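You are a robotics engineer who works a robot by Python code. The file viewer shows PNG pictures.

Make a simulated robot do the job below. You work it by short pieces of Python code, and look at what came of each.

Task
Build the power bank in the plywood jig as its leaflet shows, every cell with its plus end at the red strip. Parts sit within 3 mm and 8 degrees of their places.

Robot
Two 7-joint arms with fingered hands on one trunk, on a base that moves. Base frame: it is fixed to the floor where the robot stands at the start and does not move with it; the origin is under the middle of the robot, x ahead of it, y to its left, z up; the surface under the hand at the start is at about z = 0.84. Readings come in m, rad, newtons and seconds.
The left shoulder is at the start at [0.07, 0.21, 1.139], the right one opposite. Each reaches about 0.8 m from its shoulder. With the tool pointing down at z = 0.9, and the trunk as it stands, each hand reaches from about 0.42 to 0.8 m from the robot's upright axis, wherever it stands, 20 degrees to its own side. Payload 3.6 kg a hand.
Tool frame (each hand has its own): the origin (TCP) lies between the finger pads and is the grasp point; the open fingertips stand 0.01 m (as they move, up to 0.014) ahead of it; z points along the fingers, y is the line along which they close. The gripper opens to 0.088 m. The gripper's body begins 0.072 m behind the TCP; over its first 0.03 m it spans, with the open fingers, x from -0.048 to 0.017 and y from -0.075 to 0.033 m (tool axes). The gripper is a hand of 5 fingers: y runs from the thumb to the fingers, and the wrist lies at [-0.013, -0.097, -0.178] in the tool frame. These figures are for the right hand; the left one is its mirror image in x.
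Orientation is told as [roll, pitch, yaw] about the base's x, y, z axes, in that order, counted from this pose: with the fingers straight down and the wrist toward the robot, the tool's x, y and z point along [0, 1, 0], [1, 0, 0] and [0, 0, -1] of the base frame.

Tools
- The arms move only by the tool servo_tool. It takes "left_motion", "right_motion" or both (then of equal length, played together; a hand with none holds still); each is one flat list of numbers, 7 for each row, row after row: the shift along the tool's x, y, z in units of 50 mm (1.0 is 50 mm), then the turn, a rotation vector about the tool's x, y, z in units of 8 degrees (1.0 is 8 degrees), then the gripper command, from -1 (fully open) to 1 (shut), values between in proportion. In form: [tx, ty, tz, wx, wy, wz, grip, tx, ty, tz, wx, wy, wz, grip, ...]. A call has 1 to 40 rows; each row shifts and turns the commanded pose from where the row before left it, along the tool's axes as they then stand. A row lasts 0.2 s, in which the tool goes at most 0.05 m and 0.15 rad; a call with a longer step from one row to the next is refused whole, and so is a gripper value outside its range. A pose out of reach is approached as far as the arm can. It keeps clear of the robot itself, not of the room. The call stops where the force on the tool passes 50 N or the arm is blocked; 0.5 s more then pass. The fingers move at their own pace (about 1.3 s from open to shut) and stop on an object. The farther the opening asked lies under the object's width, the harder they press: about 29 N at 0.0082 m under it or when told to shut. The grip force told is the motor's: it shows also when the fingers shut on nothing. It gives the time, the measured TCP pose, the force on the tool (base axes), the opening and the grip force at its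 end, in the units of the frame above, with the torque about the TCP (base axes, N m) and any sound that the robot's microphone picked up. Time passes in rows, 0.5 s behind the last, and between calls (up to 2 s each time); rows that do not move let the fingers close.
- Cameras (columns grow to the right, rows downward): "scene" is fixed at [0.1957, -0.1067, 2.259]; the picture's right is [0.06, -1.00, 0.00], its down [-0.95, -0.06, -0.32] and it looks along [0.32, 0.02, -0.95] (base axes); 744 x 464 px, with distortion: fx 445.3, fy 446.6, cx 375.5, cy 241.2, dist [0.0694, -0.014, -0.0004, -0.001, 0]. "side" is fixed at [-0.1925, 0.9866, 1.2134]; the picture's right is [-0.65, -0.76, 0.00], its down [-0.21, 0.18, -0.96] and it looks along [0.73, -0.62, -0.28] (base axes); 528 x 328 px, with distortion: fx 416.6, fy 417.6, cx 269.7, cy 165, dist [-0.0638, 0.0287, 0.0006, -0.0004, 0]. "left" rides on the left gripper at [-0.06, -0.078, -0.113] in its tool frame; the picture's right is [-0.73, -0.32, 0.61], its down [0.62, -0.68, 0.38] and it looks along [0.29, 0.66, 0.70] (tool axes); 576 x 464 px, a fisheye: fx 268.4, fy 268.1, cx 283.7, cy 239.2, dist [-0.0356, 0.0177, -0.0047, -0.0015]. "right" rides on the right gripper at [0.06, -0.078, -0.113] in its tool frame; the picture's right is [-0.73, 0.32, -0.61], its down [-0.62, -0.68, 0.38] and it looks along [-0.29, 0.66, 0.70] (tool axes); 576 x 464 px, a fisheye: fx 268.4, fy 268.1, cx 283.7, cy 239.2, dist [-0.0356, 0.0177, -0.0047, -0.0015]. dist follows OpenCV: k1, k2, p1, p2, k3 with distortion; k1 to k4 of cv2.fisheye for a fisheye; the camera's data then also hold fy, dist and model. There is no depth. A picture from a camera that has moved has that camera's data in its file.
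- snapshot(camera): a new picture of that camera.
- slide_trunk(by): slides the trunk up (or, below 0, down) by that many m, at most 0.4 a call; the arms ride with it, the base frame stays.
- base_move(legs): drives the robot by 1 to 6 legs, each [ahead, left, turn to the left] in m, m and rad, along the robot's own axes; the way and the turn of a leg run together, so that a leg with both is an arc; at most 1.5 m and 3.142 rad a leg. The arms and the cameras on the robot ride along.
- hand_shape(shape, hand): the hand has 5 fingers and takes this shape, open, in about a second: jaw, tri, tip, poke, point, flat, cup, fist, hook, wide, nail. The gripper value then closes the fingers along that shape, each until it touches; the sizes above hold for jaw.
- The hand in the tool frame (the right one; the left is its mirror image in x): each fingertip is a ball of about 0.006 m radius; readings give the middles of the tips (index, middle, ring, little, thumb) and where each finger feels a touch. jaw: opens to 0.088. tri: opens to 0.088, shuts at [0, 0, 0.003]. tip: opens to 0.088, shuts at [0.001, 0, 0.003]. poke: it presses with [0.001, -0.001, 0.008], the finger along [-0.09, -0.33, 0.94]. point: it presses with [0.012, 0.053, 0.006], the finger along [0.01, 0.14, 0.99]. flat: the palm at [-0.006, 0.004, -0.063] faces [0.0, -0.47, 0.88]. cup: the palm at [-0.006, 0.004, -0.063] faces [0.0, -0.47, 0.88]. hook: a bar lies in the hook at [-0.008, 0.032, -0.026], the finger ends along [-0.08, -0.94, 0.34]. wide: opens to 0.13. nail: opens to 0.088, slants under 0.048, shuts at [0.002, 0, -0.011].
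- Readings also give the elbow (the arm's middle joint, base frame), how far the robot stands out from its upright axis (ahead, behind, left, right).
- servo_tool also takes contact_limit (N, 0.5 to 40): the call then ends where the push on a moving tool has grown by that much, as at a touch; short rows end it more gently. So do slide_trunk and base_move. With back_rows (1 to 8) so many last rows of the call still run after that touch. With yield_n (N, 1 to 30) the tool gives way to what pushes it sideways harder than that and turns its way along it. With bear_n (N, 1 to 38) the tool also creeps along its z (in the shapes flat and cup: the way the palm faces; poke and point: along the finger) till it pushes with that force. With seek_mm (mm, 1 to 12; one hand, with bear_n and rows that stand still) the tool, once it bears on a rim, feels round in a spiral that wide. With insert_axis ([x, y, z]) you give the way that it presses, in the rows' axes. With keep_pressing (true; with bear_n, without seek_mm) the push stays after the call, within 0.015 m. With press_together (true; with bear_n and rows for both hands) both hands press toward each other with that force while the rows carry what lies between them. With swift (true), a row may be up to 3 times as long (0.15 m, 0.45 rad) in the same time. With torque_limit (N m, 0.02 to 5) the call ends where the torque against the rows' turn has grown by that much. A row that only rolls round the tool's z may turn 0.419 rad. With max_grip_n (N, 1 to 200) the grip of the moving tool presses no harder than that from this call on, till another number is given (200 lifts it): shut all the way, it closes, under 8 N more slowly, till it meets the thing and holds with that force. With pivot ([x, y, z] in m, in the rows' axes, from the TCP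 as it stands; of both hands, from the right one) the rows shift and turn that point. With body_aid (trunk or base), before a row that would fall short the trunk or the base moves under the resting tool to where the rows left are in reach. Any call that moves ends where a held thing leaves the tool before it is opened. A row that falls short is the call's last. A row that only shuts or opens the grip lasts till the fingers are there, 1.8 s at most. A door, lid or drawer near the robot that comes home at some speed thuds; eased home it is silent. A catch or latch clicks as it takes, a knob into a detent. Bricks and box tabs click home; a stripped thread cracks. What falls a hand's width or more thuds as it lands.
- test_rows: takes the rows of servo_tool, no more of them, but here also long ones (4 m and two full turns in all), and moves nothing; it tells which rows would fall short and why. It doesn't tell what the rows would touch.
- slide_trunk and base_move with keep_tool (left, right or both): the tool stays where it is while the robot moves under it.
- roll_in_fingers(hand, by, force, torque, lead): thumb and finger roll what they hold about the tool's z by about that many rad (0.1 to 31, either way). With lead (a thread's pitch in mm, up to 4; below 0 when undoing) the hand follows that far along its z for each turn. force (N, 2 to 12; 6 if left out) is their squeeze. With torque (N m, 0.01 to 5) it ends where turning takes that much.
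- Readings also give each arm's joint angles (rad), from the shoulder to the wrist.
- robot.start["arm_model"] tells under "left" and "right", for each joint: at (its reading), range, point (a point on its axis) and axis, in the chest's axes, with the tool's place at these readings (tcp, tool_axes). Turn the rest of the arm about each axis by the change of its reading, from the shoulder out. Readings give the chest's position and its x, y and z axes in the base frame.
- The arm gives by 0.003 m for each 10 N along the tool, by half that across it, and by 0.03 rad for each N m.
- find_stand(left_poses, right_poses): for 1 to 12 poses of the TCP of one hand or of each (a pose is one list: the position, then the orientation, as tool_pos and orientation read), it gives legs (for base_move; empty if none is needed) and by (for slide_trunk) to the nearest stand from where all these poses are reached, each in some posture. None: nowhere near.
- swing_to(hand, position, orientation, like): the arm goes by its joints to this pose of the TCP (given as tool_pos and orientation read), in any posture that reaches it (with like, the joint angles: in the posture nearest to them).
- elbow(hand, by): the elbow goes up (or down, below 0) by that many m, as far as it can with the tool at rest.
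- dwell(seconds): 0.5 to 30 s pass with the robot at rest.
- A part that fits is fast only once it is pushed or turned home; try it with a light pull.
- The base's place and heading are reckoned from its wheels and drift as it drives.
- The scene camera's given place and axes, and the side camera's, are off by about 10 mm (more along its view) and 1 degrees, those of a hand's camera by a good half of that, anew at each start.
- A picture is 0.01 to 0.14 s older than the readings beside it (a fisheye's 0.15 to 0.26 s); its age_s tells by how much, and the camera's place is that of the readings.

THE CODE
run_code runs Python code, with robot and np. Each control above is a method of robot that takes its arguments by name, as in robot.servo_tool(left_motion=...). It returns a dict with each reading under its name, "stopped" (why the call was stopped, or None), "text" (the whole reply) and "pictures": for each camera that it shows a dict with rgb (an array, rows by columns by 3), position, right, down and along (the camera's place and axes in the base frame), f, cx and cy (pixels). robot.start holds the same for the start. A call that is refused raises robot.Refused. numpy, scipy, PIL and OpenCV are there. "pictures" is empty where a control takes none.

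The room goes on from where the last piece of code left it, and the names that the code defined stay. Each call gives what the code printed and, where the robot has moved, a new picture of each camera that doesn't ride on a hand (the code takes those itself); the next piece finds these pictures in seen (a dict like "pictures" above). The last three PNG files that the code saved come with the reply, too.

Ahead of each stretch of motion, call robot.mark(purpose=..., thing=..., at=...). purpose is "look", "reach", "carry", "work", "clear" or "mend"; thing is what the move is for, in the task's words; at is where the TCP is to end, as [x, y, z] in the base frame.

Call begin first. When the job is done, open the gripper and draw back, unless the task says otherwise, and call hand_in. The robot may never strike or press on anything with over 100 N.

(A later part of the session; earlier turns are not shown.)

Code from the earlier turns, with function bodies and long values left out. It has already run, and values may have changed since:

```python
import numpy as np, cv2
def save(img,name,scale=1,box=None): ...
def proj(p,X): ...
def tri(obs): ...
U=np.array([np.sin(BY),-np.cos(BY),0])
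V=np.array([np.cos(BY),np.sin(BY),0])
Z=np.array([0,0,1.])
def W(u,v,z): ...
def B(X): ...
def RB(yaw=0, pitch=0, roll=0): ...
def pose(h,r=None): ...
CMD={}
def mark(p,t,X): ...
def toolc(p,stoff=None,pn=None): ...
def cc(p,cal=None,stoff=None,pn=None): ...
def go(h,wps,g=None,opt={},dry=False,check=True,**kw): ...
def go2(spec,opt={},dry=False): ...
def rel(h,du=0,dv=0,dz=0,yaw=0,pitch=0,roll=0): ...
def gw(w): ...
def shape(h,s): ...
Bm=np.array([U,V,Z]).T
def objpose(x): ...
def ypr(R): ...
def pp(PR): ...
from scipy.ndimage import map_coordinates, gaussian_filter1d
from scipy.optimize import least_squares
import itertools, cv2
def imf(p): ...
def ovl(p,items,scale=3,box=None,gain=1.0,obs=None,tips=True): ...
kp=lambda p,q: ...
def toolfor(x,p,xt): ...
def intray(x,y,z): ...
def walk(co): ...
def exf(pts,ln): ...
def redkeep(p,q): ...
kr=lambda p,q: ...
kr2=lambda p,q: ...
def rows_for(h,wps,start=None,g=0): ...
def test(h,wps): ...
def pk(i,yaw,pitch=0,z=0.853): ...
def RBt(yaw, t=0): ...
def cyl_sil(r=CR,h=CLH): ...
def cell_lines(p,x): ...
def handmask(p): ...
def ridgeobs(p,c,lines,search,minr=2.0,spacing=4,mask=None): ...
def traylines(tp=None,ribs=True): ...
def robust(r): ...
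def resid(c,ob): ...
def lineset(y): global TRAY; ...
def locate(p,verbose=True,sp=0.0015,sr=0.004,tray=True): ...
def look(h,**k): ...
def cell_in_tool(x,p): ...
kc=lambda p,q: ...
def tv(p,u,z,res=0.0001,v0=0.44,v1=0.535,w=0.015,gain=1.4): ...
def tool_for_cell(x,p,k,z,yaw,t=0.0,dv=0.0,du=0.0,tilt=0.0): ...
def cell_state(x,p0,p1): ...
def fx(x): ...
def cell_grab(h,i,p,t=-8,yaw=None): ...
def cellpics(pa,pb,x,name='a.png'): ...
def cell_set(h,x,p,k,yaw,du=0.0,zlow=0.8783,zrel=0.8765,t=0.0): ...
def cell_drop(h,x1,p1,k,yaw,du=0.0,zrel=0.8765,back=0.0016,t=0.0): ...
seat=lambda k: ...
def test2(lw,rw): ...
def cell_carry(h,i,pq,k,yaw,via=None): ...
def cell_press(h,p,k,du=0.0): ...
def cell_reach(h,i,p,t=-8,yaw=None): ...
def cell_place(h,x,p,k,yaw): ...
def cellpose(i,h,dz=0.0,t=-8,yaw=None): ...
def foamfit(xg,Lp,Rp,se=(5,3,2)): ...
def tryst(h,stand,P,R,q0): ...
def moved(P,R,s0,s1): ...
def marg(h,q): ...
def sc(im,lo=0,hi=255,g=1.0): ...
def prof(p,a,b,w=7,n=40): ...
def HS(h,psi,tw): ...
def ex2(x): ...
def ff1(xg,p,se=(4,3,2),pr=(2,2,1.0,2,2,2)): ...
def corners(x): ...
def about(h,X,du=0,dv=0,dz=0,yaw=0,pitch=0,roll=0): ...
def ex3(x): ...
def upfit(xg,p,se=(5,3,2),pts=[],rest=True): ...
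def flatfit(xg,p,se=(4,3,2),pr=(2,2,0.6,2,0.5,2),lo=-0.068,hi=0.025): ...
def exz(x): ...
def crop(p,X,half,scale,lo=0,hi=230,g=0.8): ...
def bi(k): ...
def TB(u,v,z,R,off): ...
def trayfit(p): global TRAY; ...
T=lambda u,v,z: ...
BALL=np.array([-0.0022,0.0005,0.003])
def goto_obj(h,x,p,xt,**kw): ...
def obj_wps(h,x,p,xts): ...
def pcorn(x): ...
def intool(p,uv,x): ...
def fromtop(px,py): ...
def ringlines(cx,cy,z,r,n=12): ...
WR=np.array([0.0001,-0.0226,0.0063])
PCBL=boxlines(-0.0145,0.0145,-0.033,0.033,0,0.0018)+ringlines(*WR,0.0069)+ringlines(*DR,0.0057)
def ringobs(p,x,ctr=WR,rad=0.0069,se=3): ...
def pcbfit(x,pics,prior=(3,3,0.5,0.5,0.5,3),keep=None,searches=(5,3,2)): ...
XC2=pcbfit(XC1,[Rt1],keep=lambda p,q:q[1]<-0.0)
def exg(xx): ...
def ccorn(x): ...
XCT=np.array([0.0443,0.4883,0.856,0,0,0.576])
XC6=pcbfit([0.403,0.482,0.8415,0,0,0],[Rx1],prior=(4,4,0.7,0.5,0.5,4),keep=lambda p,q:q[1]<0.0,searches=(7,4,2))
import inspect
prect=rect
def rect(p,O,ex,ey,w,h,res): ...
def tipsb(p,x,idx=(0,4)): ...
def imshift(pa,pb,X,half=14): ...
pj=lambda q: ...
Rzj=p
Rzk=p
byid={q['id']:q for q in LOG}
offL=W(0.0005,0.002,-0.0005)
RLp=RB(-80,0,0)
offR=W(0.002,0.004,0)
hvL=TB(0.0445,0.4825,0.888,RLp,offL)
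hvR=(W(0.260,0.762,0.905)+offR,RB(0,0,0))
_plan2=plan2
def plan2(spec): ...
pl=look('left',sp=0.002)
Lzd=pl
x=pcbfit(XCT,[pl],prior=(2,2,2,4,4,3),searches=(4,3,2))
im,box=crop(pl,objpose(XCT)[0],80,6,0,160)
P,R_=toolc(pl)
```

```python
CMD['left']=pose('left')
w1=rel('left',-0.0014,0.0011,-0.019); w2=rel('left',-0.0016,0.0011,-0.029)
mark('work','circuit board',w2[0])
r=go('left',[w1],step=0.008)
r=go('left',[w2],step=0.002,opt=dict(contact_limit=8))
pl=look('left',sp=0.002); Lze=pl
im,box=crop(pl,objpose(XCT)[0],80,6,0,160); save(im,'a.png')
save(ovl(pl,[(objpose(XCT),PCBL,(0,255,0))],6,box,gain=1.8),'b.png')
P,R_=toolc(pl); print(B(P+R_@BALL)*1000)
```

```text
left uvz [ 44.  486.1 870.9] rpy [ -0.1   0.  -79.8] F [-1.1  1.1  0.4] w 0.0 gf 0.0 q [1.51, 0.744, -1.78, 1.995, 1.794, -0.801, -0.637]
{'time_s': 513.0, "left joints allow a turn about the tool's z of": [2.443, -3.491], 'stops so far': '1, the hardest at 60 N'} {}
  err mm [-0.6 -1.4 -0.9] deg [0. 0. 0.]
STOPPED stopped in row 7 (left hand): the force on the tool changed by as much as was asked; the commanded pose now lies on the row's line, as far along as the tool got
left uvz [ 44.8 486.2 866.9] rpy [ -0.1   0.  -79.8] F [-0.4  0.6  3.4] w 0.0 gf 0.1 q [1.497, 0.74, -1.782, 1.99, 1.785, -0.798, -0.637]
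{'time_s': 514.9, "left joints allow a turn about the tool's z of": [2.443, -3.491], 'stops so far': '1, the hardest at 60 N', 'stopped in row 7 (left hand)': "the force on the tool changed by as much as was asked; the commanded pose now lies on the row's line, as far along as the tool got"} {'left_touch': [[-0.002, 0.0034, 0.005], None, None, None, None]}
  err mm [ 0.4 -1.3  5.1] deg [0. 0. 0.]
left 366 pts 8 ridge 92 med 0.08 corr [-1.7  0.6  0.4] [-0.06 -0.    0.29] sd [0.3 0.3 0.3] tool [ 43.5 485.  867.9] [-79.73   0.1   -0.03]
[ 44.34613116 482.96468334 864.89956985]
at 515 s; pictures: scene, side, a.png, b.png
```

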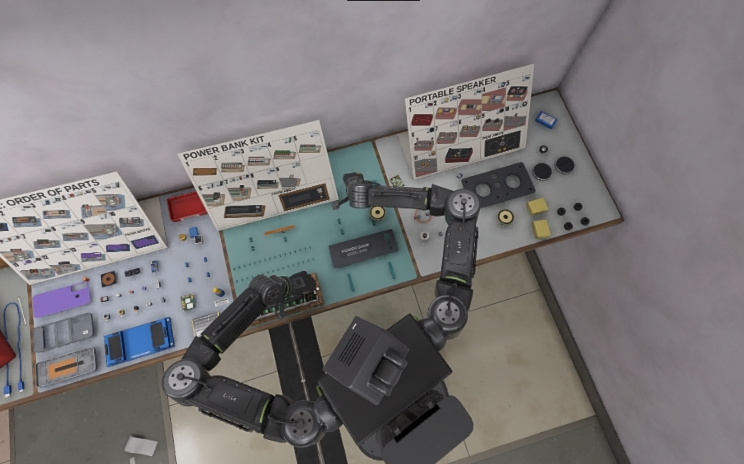

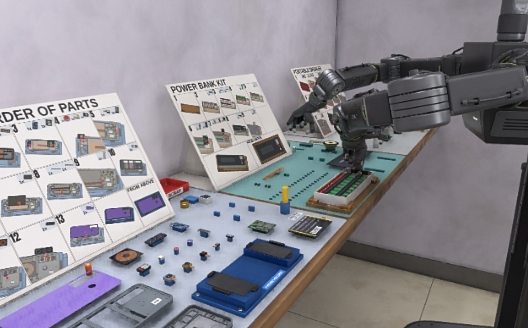

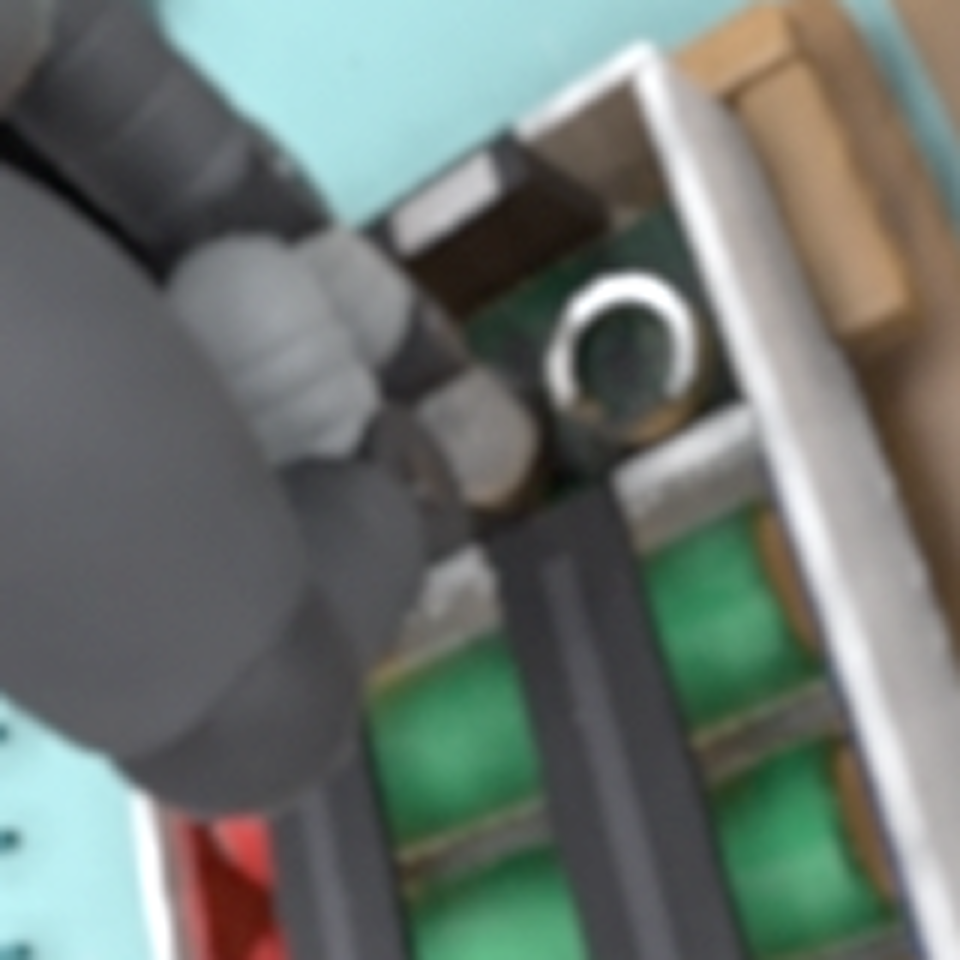

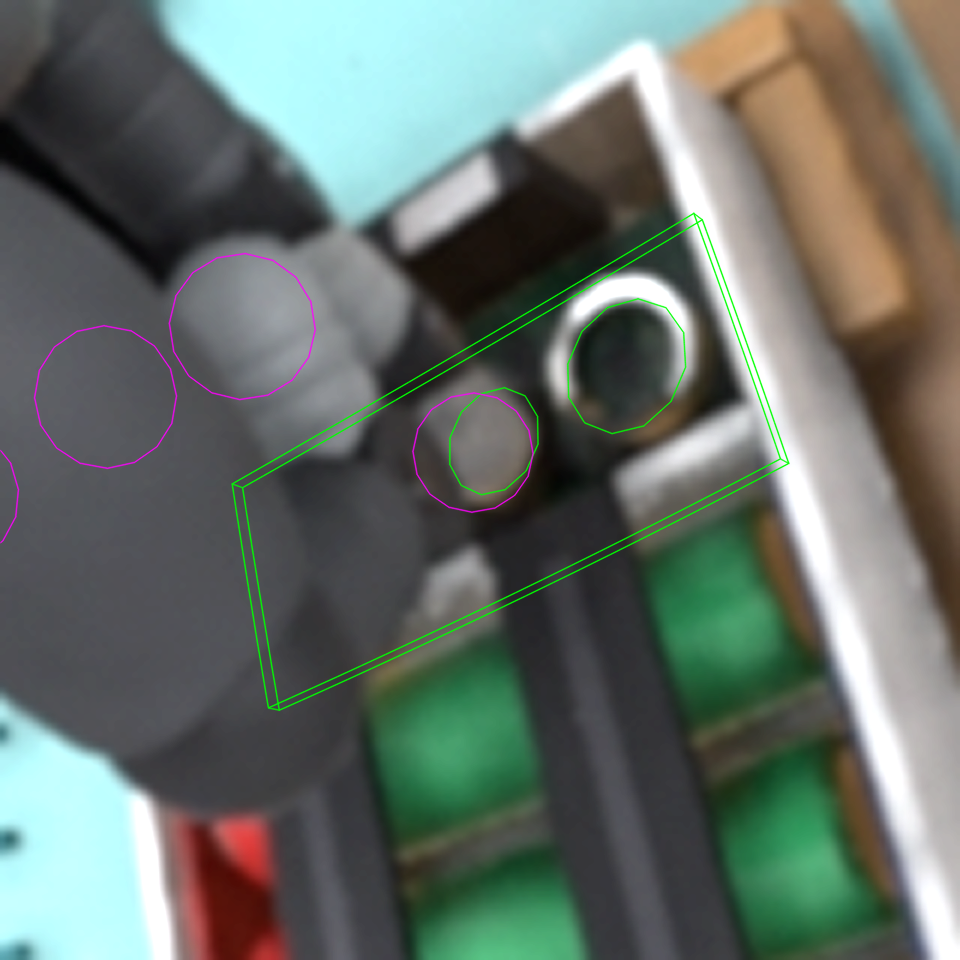

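```python
CMD['left']=pose('left')
r=go('left',[rel('left',-0.003,0,-0.0005)],step=0.001,opt=dict(contact_limit=6))
pl=look('left',sp=0.002); Lzf=pl
im,box=crop(pl,objpose(XCT)[0],80,6,0,160); save(im,'a.png')
save(ovl(pl,[(objpose(XCT),PCBL,(0,255,0))],6,box,gain=1.8),'b.png')
P,R_=toolc(pl); print(B(P+R_@BALL)*1000)
```

```text
left uvz [ 43.  486.1 867.7] rpy [ -0.1   0.  -79.8] F [ 0.9 -3.   3.3] w 0.0 gf 0.0 q [1.496, 0.749, -1.778, 1.988, 1.792, -0.803, -0.649]
{'time_s': 516.1, "left joints allow a turn about the tool's z of": [2.443, -3.491], 'stops so far': '1, the hardest at 60 N'} {'left_touch': [[-0.0023, 0.0021, 0.0069], None, None, None, None]}
  err mm [ 1.3 -0.1  1.3] deg [-0.06 -0.01  0.  ]
left 367 pts 10 ridge 93 med 0.08 corr [ 0.5 -0.4  1.6] [ 0.02 -0.05  0.34] sd [0.3 0.3 0.4] tool [ 40.4 484.1 869. ] [-79.72   0.09  -0.05]
[ 41.27500605 481.98272263 866.00989461]
at 516 s; pictures: scene, side, a.png, b.png
```

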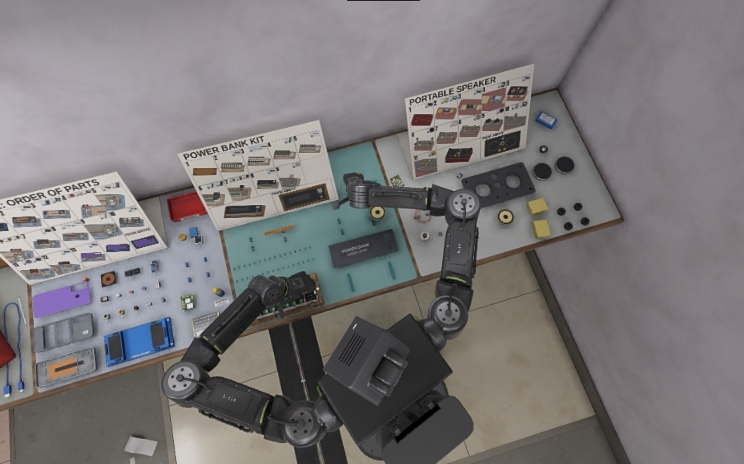

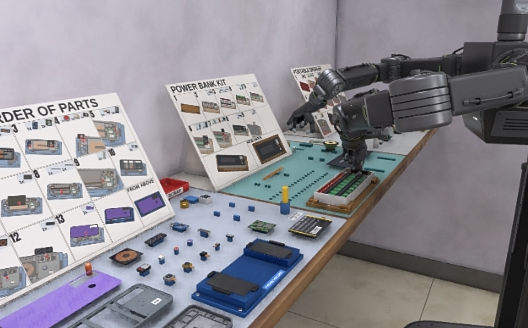

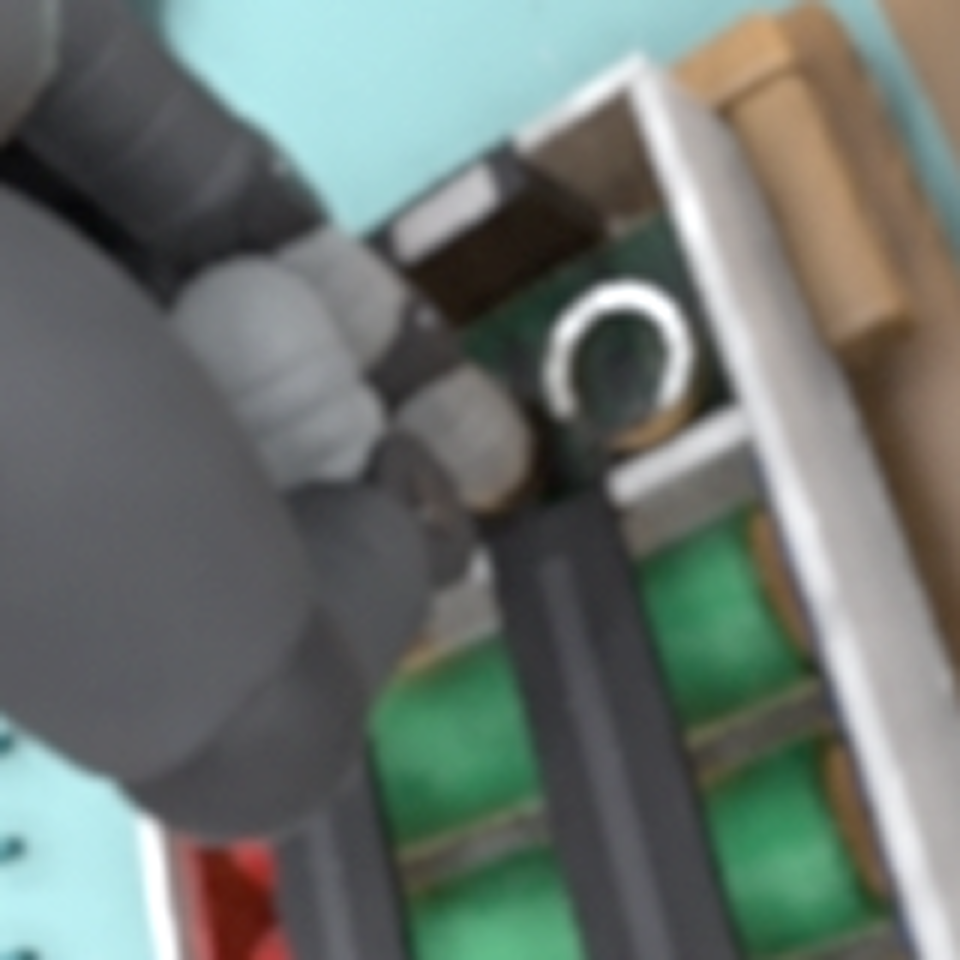

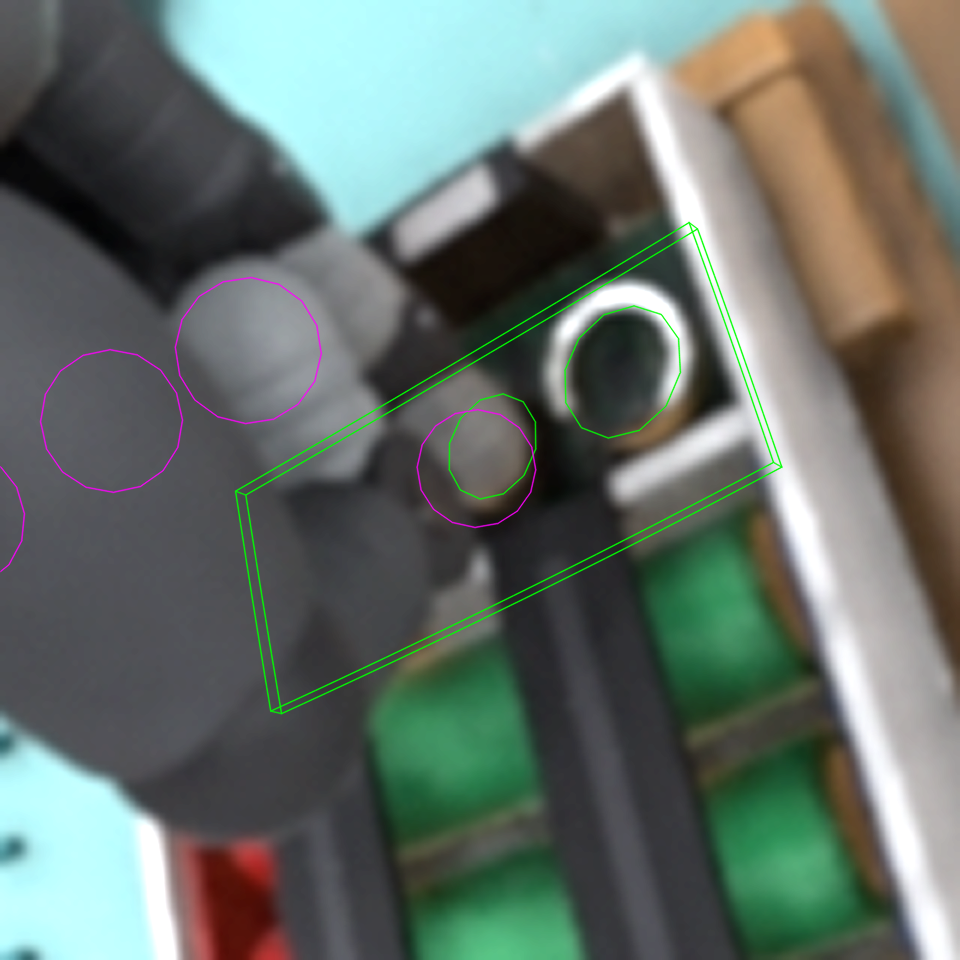

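```python
def ringfit(pics,ctr=WR,rad=0.0069,x0=XCT):
    x=np.array(x0,float)
    for se in (4,2.5,2):
        ro=[(cc(p),ringobs(p,x,ctr,rad,se)) for p in pics]
        def f(t):
            xx=x.copy(); xx[:3]=t; O,R=objpose(xx); e=[]
            for C,ob in ro:
                if ob: e+=list(robust(np.sum((proj(C,O+np.array([o[0] for o in ob])@R.T)-np.array([o[1] for o in ob]))*np.array([o[2] for o in ob]),1)/0.35))
            return np.array(e)
        s=least_squares(f,x[:3],x_scale=1e-3); x[:3]=s.x
    O,R=objpose(x); print([len(o) for _,o in ro],np.round(B(O+R@ctr)*1000,2),np.median(np.abs(s.fun)).round(2))
    return x
O,R_=objpose(XCT); print('nominal',np.round(B(O+R_@WR)*1000,2))
for pr in ([Rzj,Lzd],[Rzk,Lzd],[Rzj,Lze],[Rzk,Lzf]): ringfit(pr)
ims=[prect(q,XCT,0.0018,hw=0.028,hl=0.045,res=0.0001,lo=0,hi=130) for q in (Rzj,Rzk,Lzd)]
for im in ims: cv2.rectangle(im,(135,120),(425,780),(255,255,0),1)
save(np.hstack(ims),'a.png')
```

```text
nominal [ 44.63 465.7  862.3 ]
[24, 24] [ 45.09 465.04 863.38] 0.87
[24, 24] [ 45.13 465.06 863.3 ] 0.86
[24, 18] [ 45.17 465.02 863.7 ] 0.94
[24, 18] [ 45.18 465.08 863.52] 1.02
at 516 s; pictures: a.png
```

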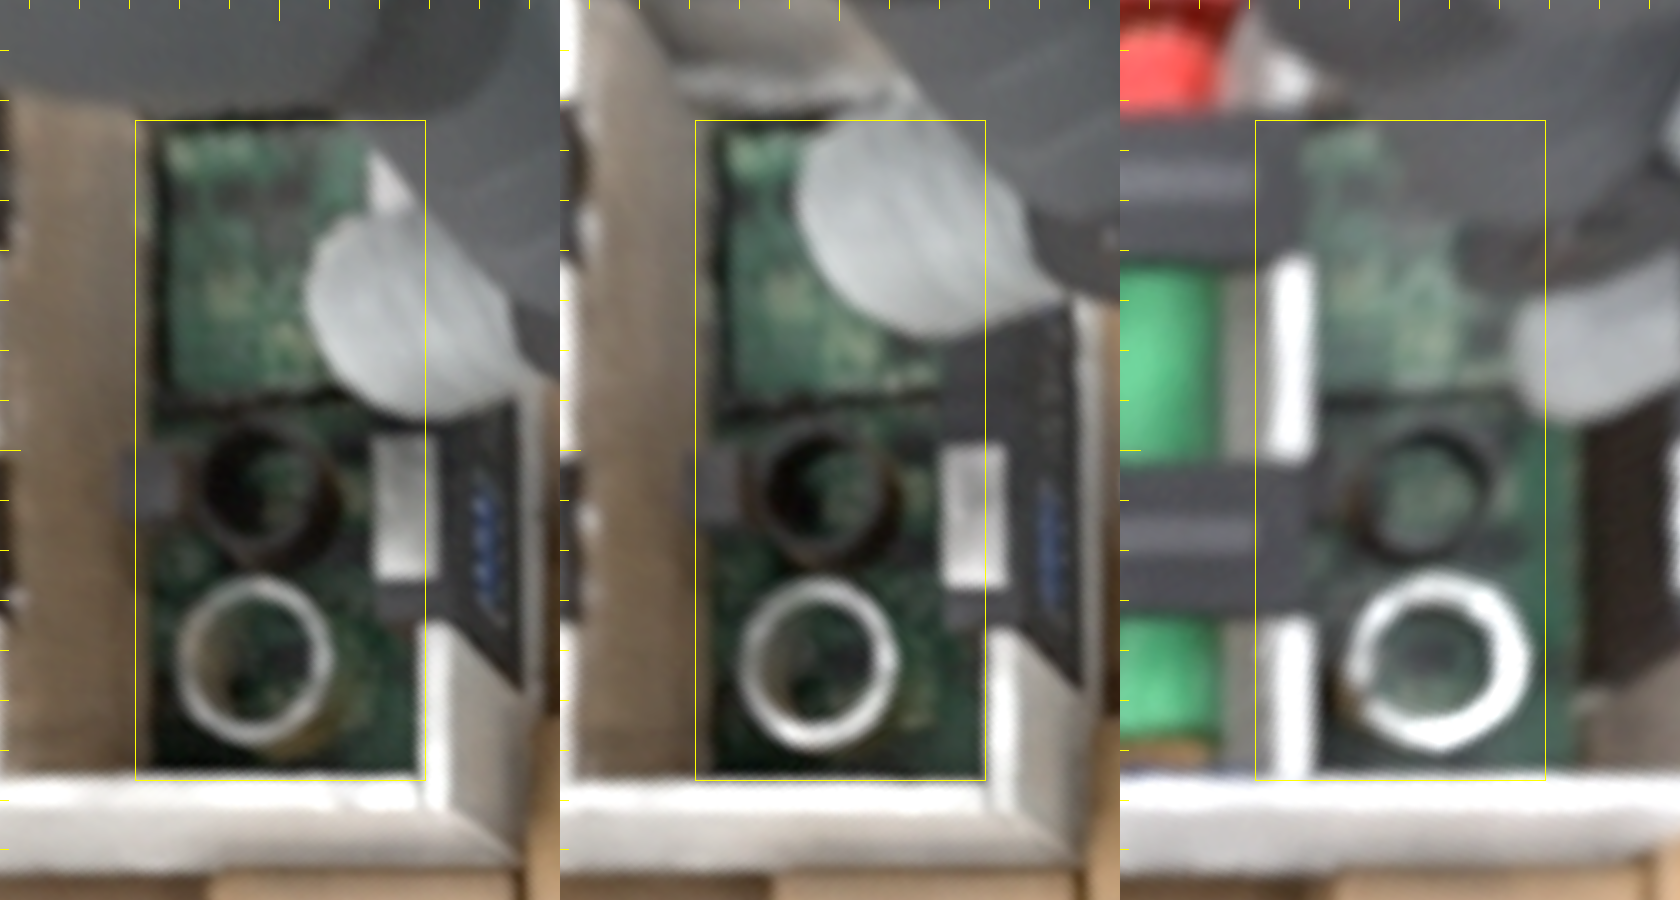

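```python
from scipy.ndimage import gaussian_filter
xr=pcbfit(XC6,[byid[338]],prior=(3,3,0.5,0.3,0.3,2))
xr2=pcbfit(XC2,[byid[334]],prior=(3,3,0.5,0.3,0.3,2))
def gimg(p,s0=0.6,s1=5):
    g=imf(p)[...,1].astype(float); g=np.log(g+8); return gaussian_filter(g,s0)-gaussian_filter(g,s1)
def samp(p,G,x,Q,scale=1):
    O,R=objpose(x); uv=proj(cc(p),O+(Q*scale)@R.T); return map_coordinates(G,[uv[:,1],uv[:,0]],order=1)
def grid(x0,x1,y0,y1,z,st=0.4):
    X,Y=np.meshgrid(np.arange(x0,x1,st),np.arange(y0,y1,st)); return np.stack([X.ravel(),Y.ravel(),np.full(X.size,z)],1)*1e-3
ref=byid[334]; Gr=gimg(ref)
def patchshift(p,Q,x=XCT,rng=4):
    G=gimg(p); a=samp(ref,Gr,xr2,Q); a=(a-a.mean())/a.std(); best=[]
    for dx in np.arange(-rng,rng+.01,0.2):
        for dy in np.arange(-rng,rng+.01,0.2):
            b=samp(p,G,x,Q+np.array([dx,dy,0])*1e-3); best.append((np.mean(a*(b-b.mean())/b.std()),dx,dy))
    s,dx,dy=max(best); O,R=objpose(x); c=Q.mean(0)
    return s,dx,dy,np.ravel(proj(cc(p),O+R@(c+np.array([dx,dy,0])*1e-3)))
for nm,Q in (('disp left',grid(-9,0,7,20,1.8)),('disp mid',grid(-5,4,7,20,1.8)),('disp rear',grid(-9,-1,20,30,1.8))):
    res=[patchshift(q,Q) for q in (Rzj,Rzk,Lzd)]
    print(nm,[np.round(r_[:3],2).tolist() for r_ in res])
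    for k,q in ((0,Rzj),(1,Rzk)):
        X=tri([(cc(q),res[k][3]),(cc(Lzd),res[2][3])]); X=X[0] if isinstance(X,tuple) else X
        O,R=objpose(XCT); print('    d',np.round(B(X-(O+R@Q.mean(0)))*1000,1))
```

```text
fit [404.15 485.21 842.18   0.21  -0.18  -2.15] sd [0.18 0.09 0.33 0.25 0.26 0.24] n [92] med 0.2
ring obs [24]
fit [400.15 481.68 842.46   0.31  -0.6   -0.06] sd [0.17 0.09 0.29 0.23 0.25 0.23] n [101] med 0.23
ring obs [24]
disp left [[0.62, 0.4, 0.6], [0.46, -2.8, 0.8], [0.38, 1.8, 1.0]]
    d [ 1.1 -0.   1.3]
    d [-0.3 -1.9  4.5]
disp mid [[0.47, -0.6, 0.6], [0.24, 0.0, -0.2], [0.63, 1.8, 1.2]]
    d [ 0.6 -0.6  2.2]
    d [ 0.8 -0.6  1.8]
disp rear [[0.91, 0.6, 0.2], [0.55, -3.8, 0.0], [0.83, 1.0, 0.6]]
    d [0.8 0.1 0.4]
    d [-1.2 -3.   4.7]
at 516 s; pictures: none, as the robot has not moved
```

```python
r=go('left',[rel('left',-0.002,0.0003,0.0012)],step=0.001,opt=dict(contact_limit=6))
pl=look('left',sp=0.002); Lzg=pl
im,box=crop(pl,objpose(XCT)[0],80,6,0,160); save(im,'a.png')
save(ovl(pl,[(objpose(XCT),PCBL,(0,255,0))],6,box,gain=1.8),'b.png')
P,R_=toolc(pl); print(B(P+R_@BALL)*1000, r['left_fingertips'][0])
```

```text
left uvz [ 41.8 486.9 867.5] rpy [ -0.1   0.  -79.8] F [ 2.8 -0.8  0.8] w 0.0 gf 0.1 q [1.494, 0.754, -1.777, 1.988, 1.796, -0.805, -0.656]
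{'time_s': 517.6, "left joints allow a turn about the tool's z of": [2.443, -3.491], 'heard': 'snap', 'stops so far': '1, the hardest at 60 N'} {'left_touch': [[0.0008, 0.0012, 0.0081], None, None, None, None]}
  err mm [ 2.   0.4 -0.1] deg [-0.06 -0.01  0.  ]
left 368 pts 10 ridge 93 med 0.09 corr [-0.5  0.2  1.4] [ 0.07 -0.02  0.25] sd [0.3 0.3 0.4] tool [ 39.2 484.4 868.7] [-79.73   0.14  -0.06]
[ 40.07744651 482.32834889 865.7074123 ] [-0.002, 0.0013, 0.0017]
at 518 s; pictures: scene, side, a.png, b.png
```

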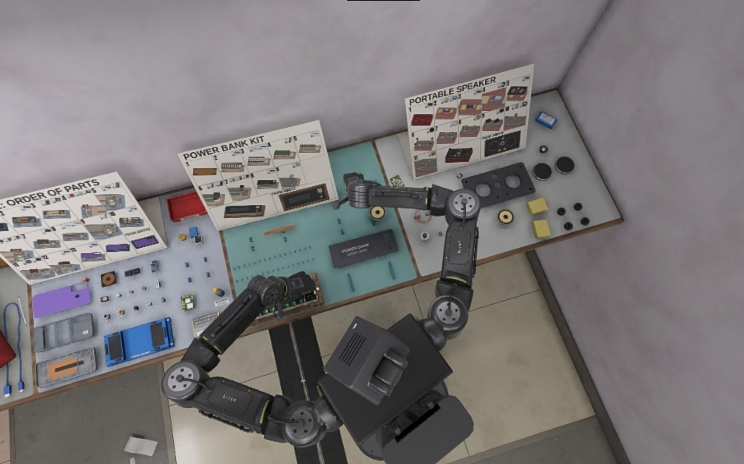

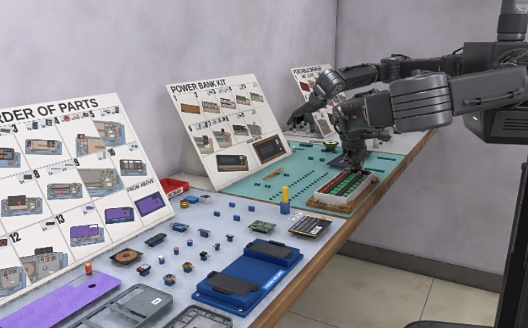

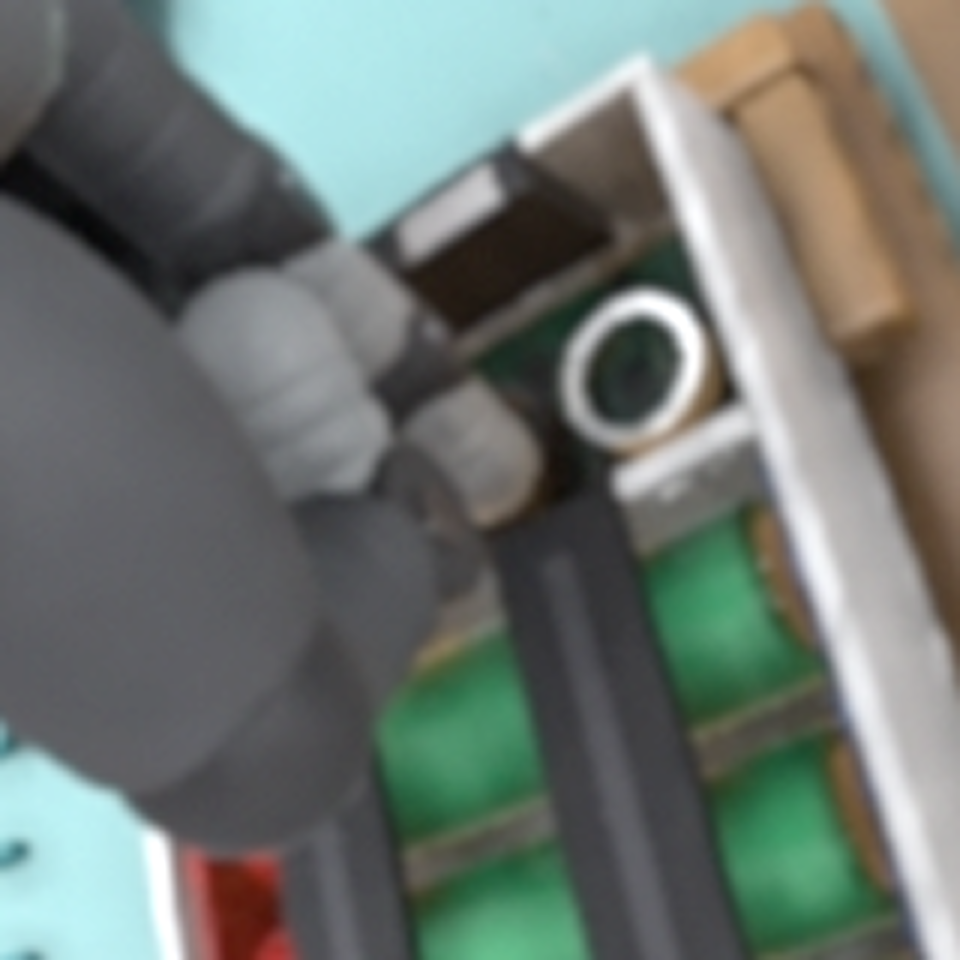

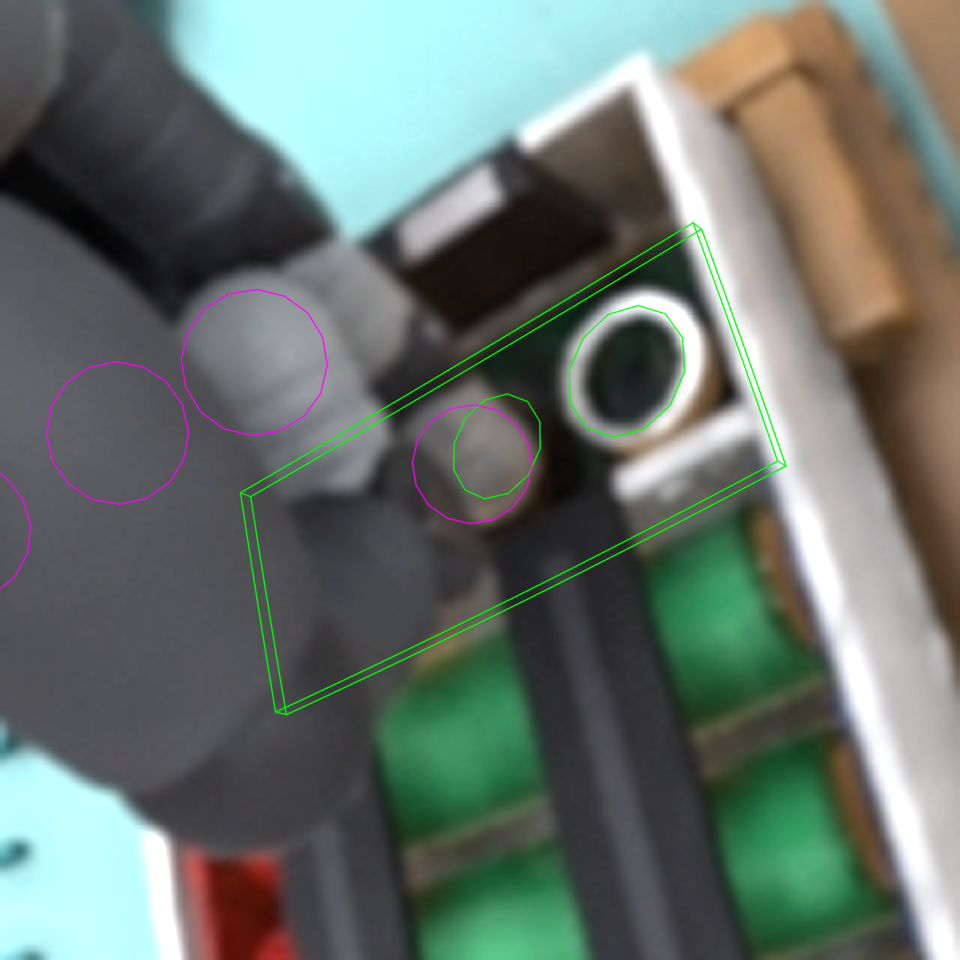

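```python
CMD['left']=pose('left')
mark('clear','circuit board',W(-0.11,0.498,0.925))
r=go('left',[rel('left',0.0025,0,0.003),rel('left',0.003,0,0.030)],step=0.010,blend=0.002)
pl=look('left',sp=0.002); Lzh=pl
r=go('left',[(W(-0.110,0.498,0.925),RB(-75,0,0))],step=0.04)
mark('reach','LED',W(0.2585,0.786,0.86))
shape('right','tri')
p=look('right',tray=False,sp=0.002); Rl0=p
im,box=crop(p,W(0.2585,0.786,0.852),70,6,0,230); save(im,'a.png'); print(box)
im,box=crop(pl,objpose(XCT)[0],80,6,0,160); save(im,'b.png')
x=ringfit([Lzh],x0=XCT) if False else None
```

```text
left uvz [ 41.6 487.6 896. ] rpy [ -0.1   0.  -79.8] F [-0.6  0.2  0.6] w 0.0 gf 0.0 q [1.541, 0.763, -1.735, 2.016, 1.829, -0.853, -0.621]
{'time_s': 519.2, "left joints allow a turn about the tool's z of": [2.443, -3.665], 'stops so far': '1, the hardest at 60 N'} {}
  err mm [-3.3  0.7 -1.5] deg [0.06 0.01 0.  ]
left 369 pts 11 ridge 90 med 0.08 corr [-1.2  0.4  1.5] [ 0.03 -0.05  0.31] sd [0.2 0.3 0.4] tool [ 40.3 485.  898.5] [-79.72   0.19   0.02]
left uvz [-112.1  497.9  925.6] rpy [  0.4   0.3 -75.3] F [ 0.5  0.8 -0.3] w 0.0 gf 0.0 q [1.51, 1.042, -1.604, 1.81, 2.056, -1.105, -1.028]
{'time_s': 521.4, "left joints allow a turn about the tool's z of": [1.047, -3.491], 'stops so far': '1, the hardest at 60 N'} {}
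  err mm [-2.1 -0.1  0.6] deg [ 0.31  0.38 -0.29]
right uvz [263.2 764.9 903.5] rpy [0.2 0.  0.1] F [-0.5 -0.6 -0.4] w 0.0791 gf 0.0 q [1.442, 0.911, -1.585, 1.749, 0.848, -1.251, 1.307]
{'time_s': 522.3, 'stops so far': '1, the hardest at 60 N'} {}
  tips [[0.006, 0.0461, 0.0042], [-0.0072, 0.0449, 0.0027], [-0.0211, -0.0063, -0.0468], [-0.0306, -0.0075, -0.0521], [0.0007, -0.0494, 0.0024]]
right 370 pts 21 ridge 0 med None corr [ 1.2  1.3 -0.2] [-0.02 -0.02  0.36] sd [0.3 0.1 0.4] tool [260.8 763.8 903.8] [ 0.23 -0.11  0.2 ]
(np.int64(167), np.int64(212), np.int64(307), np.int64(352))
at 523 s; pictures: scene, side, a.png, b.png
```

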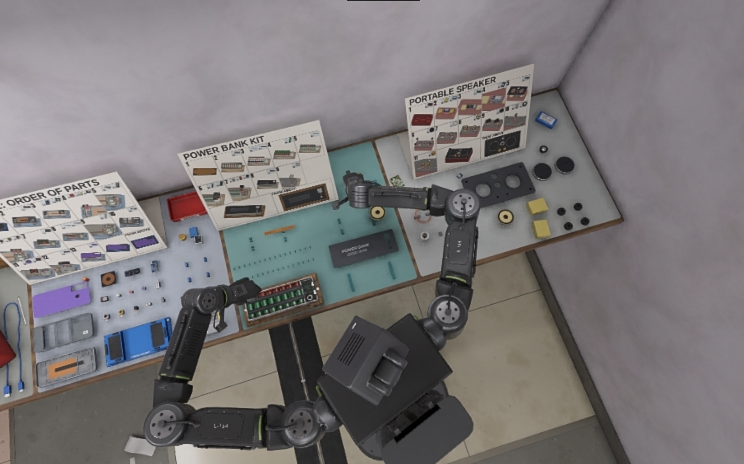

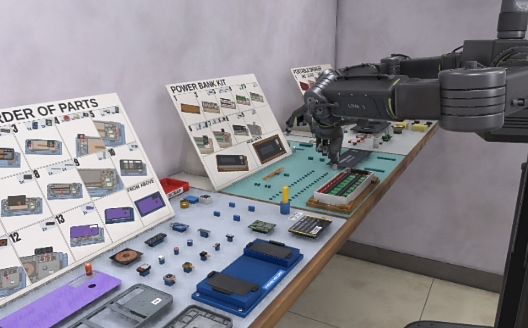

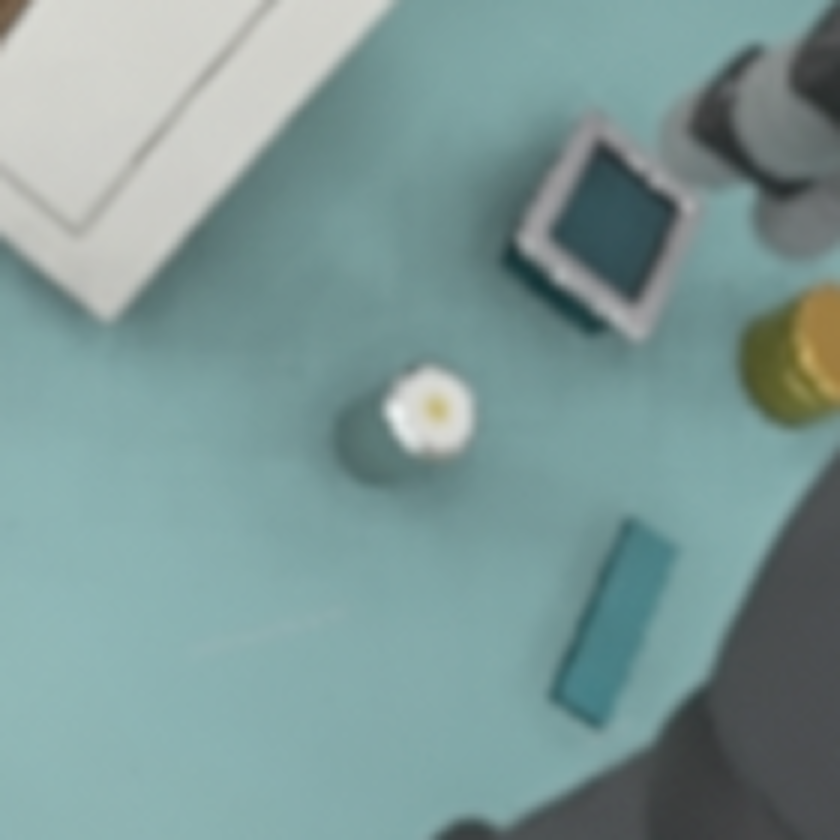

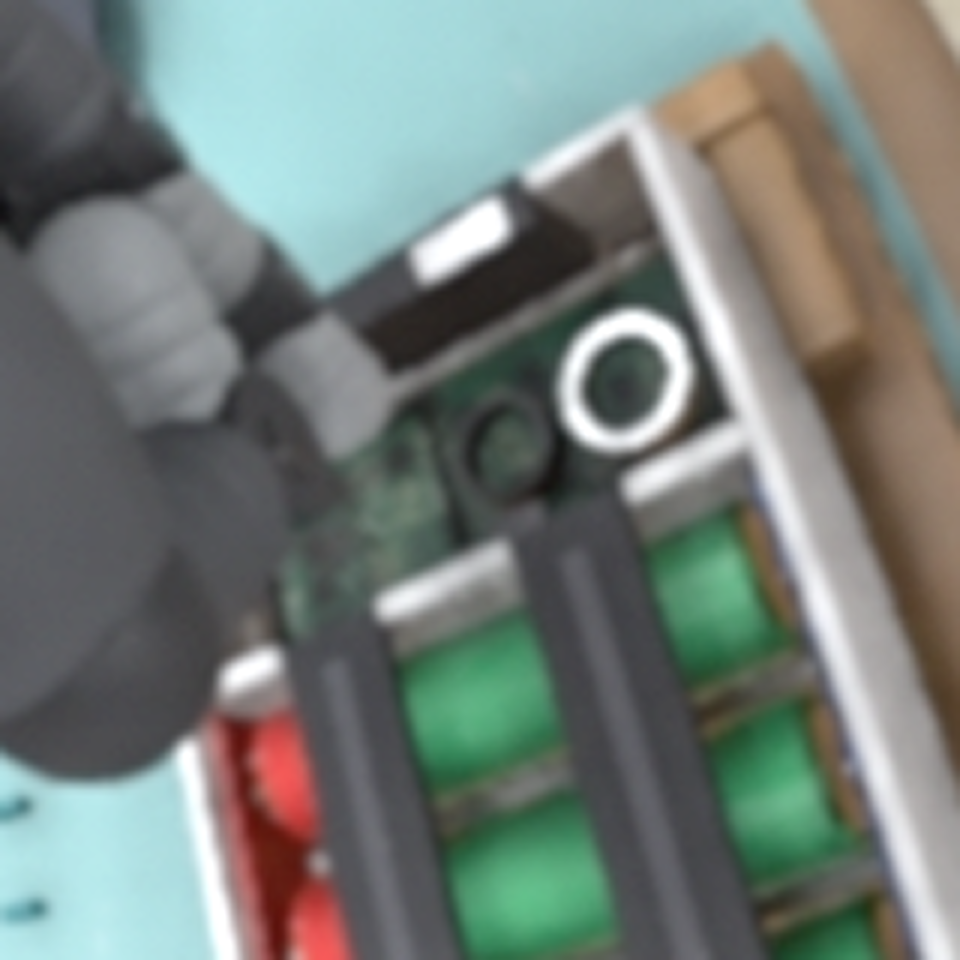

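```python
def disc(p,X,half=0.012,res=0.0001,ch=0,thr=None):
    im=rect(cc(p),X+W(-half,half,0),U,-V,2*half,2*half,res)[...,ch].astype(float)
    n=im.shape[0]; hi=np.percentile(im,92); lo=np.percentile(im,40); t=(hi+lo)/2 if thr is None else thr
    m=(im>t).astype(np.uint8); k,lab,st,ce=cv2.connectedComponentsWithStats(m); i=1+np.argmax(st[1:,4])
    c=ce[i]; return X+W(-half+c[0]*res,half-c[1]*res,0),np.sqrt(st[i,4]/np.pi)*res,im
X=W(0.2585,0.786,0.860)
for it in range(2):
    ob=[]
    for i in (17,13,266,370):
        q=byid.get(i) or Rl0
        c,rad,im=disc(q,X); ob.append((cc(q),np.ravel(proj(cc(q),c)))); print(i,np.round(B(c)*1000,1),round(rad*1000,2))
    X=tri(ob); X=X[0] if isinstance(X,tuple) else X; print(B(X)*1000)
XLED=X
def vcyl(r,z0,z1,n=16):
    return ringlines(0,0,z0,r,n)+ringlines(0,0,z1,r,n)
ims=[]
for q in (Rl0,byid[266],byid[216]):
    im,box=crop(q,X-0.009*Z,22,10,0,230)
    ims.append(ovl(q,[((X,Bm),vcyl(0.0053,-0.0185,0),(255,0,0))],10,box,gain=1.2,tips=False))
save(np.hstack(ims),'a.png')
x=ringfit([Lzh,Lzg],rad=0.0073)
```

```text
17 [256.8 784.7 860. ] 5.48
13 [257.  784.6 860. ] 5.33
266 [257.9 784.1 860. ] 5.56
370 [256.2 783.9 860. ] 5.53
[256.72120667 784.79772179 858.66942828]
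17 [256.4 784.7 858.7] 5.51
13 [257.  785.  858.7] 5.35
266 [256.9 784.8 858.7] 5.55
370 [256.7 784.7 858.7] 5.57
[256.72151693 784.79719473 858.6702684 ]
[24, 24] [ 46.59 466.6  858.51] 0.71
at 523 s; pictures: a.png
```

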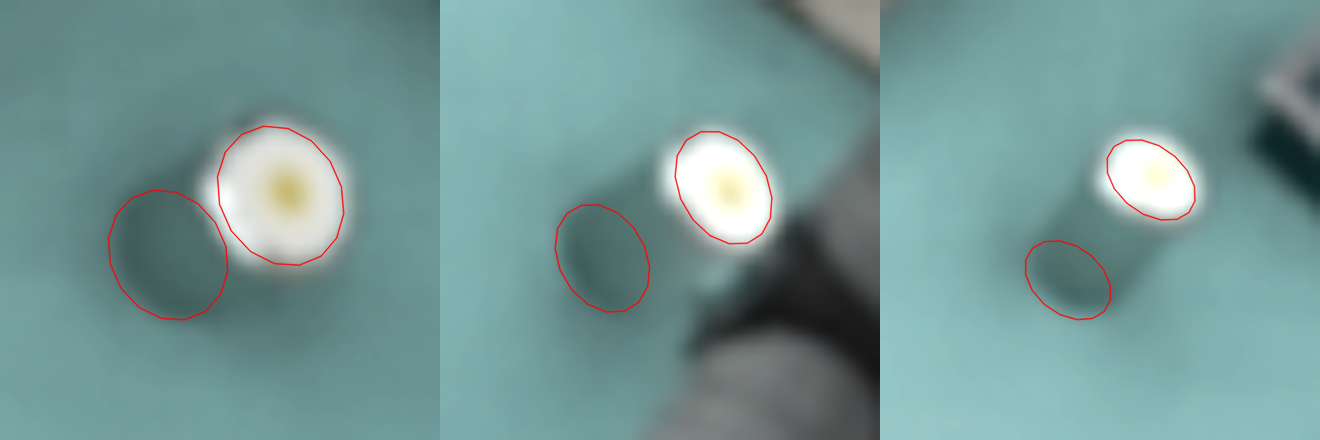

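```python
offR=pose('right')[0]-toolc(Rl0)[0]; print(B(offR)*1000)
CMD['right']=pose('right')
tgL=W(0.2539,0.7845,0.8582)
mark('reach','LED',tgL+offR)
r=go('right',[(tgL+W(0,-0.003,0.028)+offR,RB(0,0,0)),(tgL+W(0,0,0.013)+offR,RB(0,0,0))],g=gw(0.022),gspan=(0,0.75),step=0.008,blend=0.005,hold=1)
p=look('right',tray=False,sp=0.002); Rl1=p
def intool(p,X): P,R=toolc(p); return np.round(R.T@(X-P)*1000,1)
c,rad,_=disc(p,XLED); print(B(c)*1000,rad,intool(p,c),p['tips'][[0,1,4]])
im,box=crop(p,XLED,60,7,0,230); save(ovl(p,[((XLED,Bm),vcyl(0.0053,-0.0185,0),(255,0,0))],7,box,gain=1.3),'a.png')
```

```text
[ 2.3526548   1.11583742 -0.29881521]
right uvz [257.8 784.5 870.7] rpy [0.2 0.  0.1] F [-0.2  0.6 -0.5] w 0.0224 gf 0.0 q [1.382, 0.846, -1.592, 1.618, 0.81, -1.171, 1.292]
{'time_s': 524.9, "right joints allow a turn about the tool's z of": [1.396, -1.92], 'stops so far': '1, the hardest at 60 N'} {}
  err mm [ 1.5 -1.1 -0.2] deg [-0.    0.17  0.05]
right 371 pts 12 ridge 0 med None corr [ 1.8  1.8 -1. ] [-0.02 -0.01 -0.03] sd [0.4 0.2 0.3] tool [254.1 783.7 871.4] [-0.17  0.01  0.05]
[256.56790441 784.13835678 858.6702684 ] 0.005809235245125256 [-2.4  0.4 12.8] [[ 0.0073  0.0157  0.0038]
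 [-0.0066  0.0173  0.0031]
 [-0.0002 -0.0179  0.0024]]
at 525 s; pictures: scene, side, a.png
```

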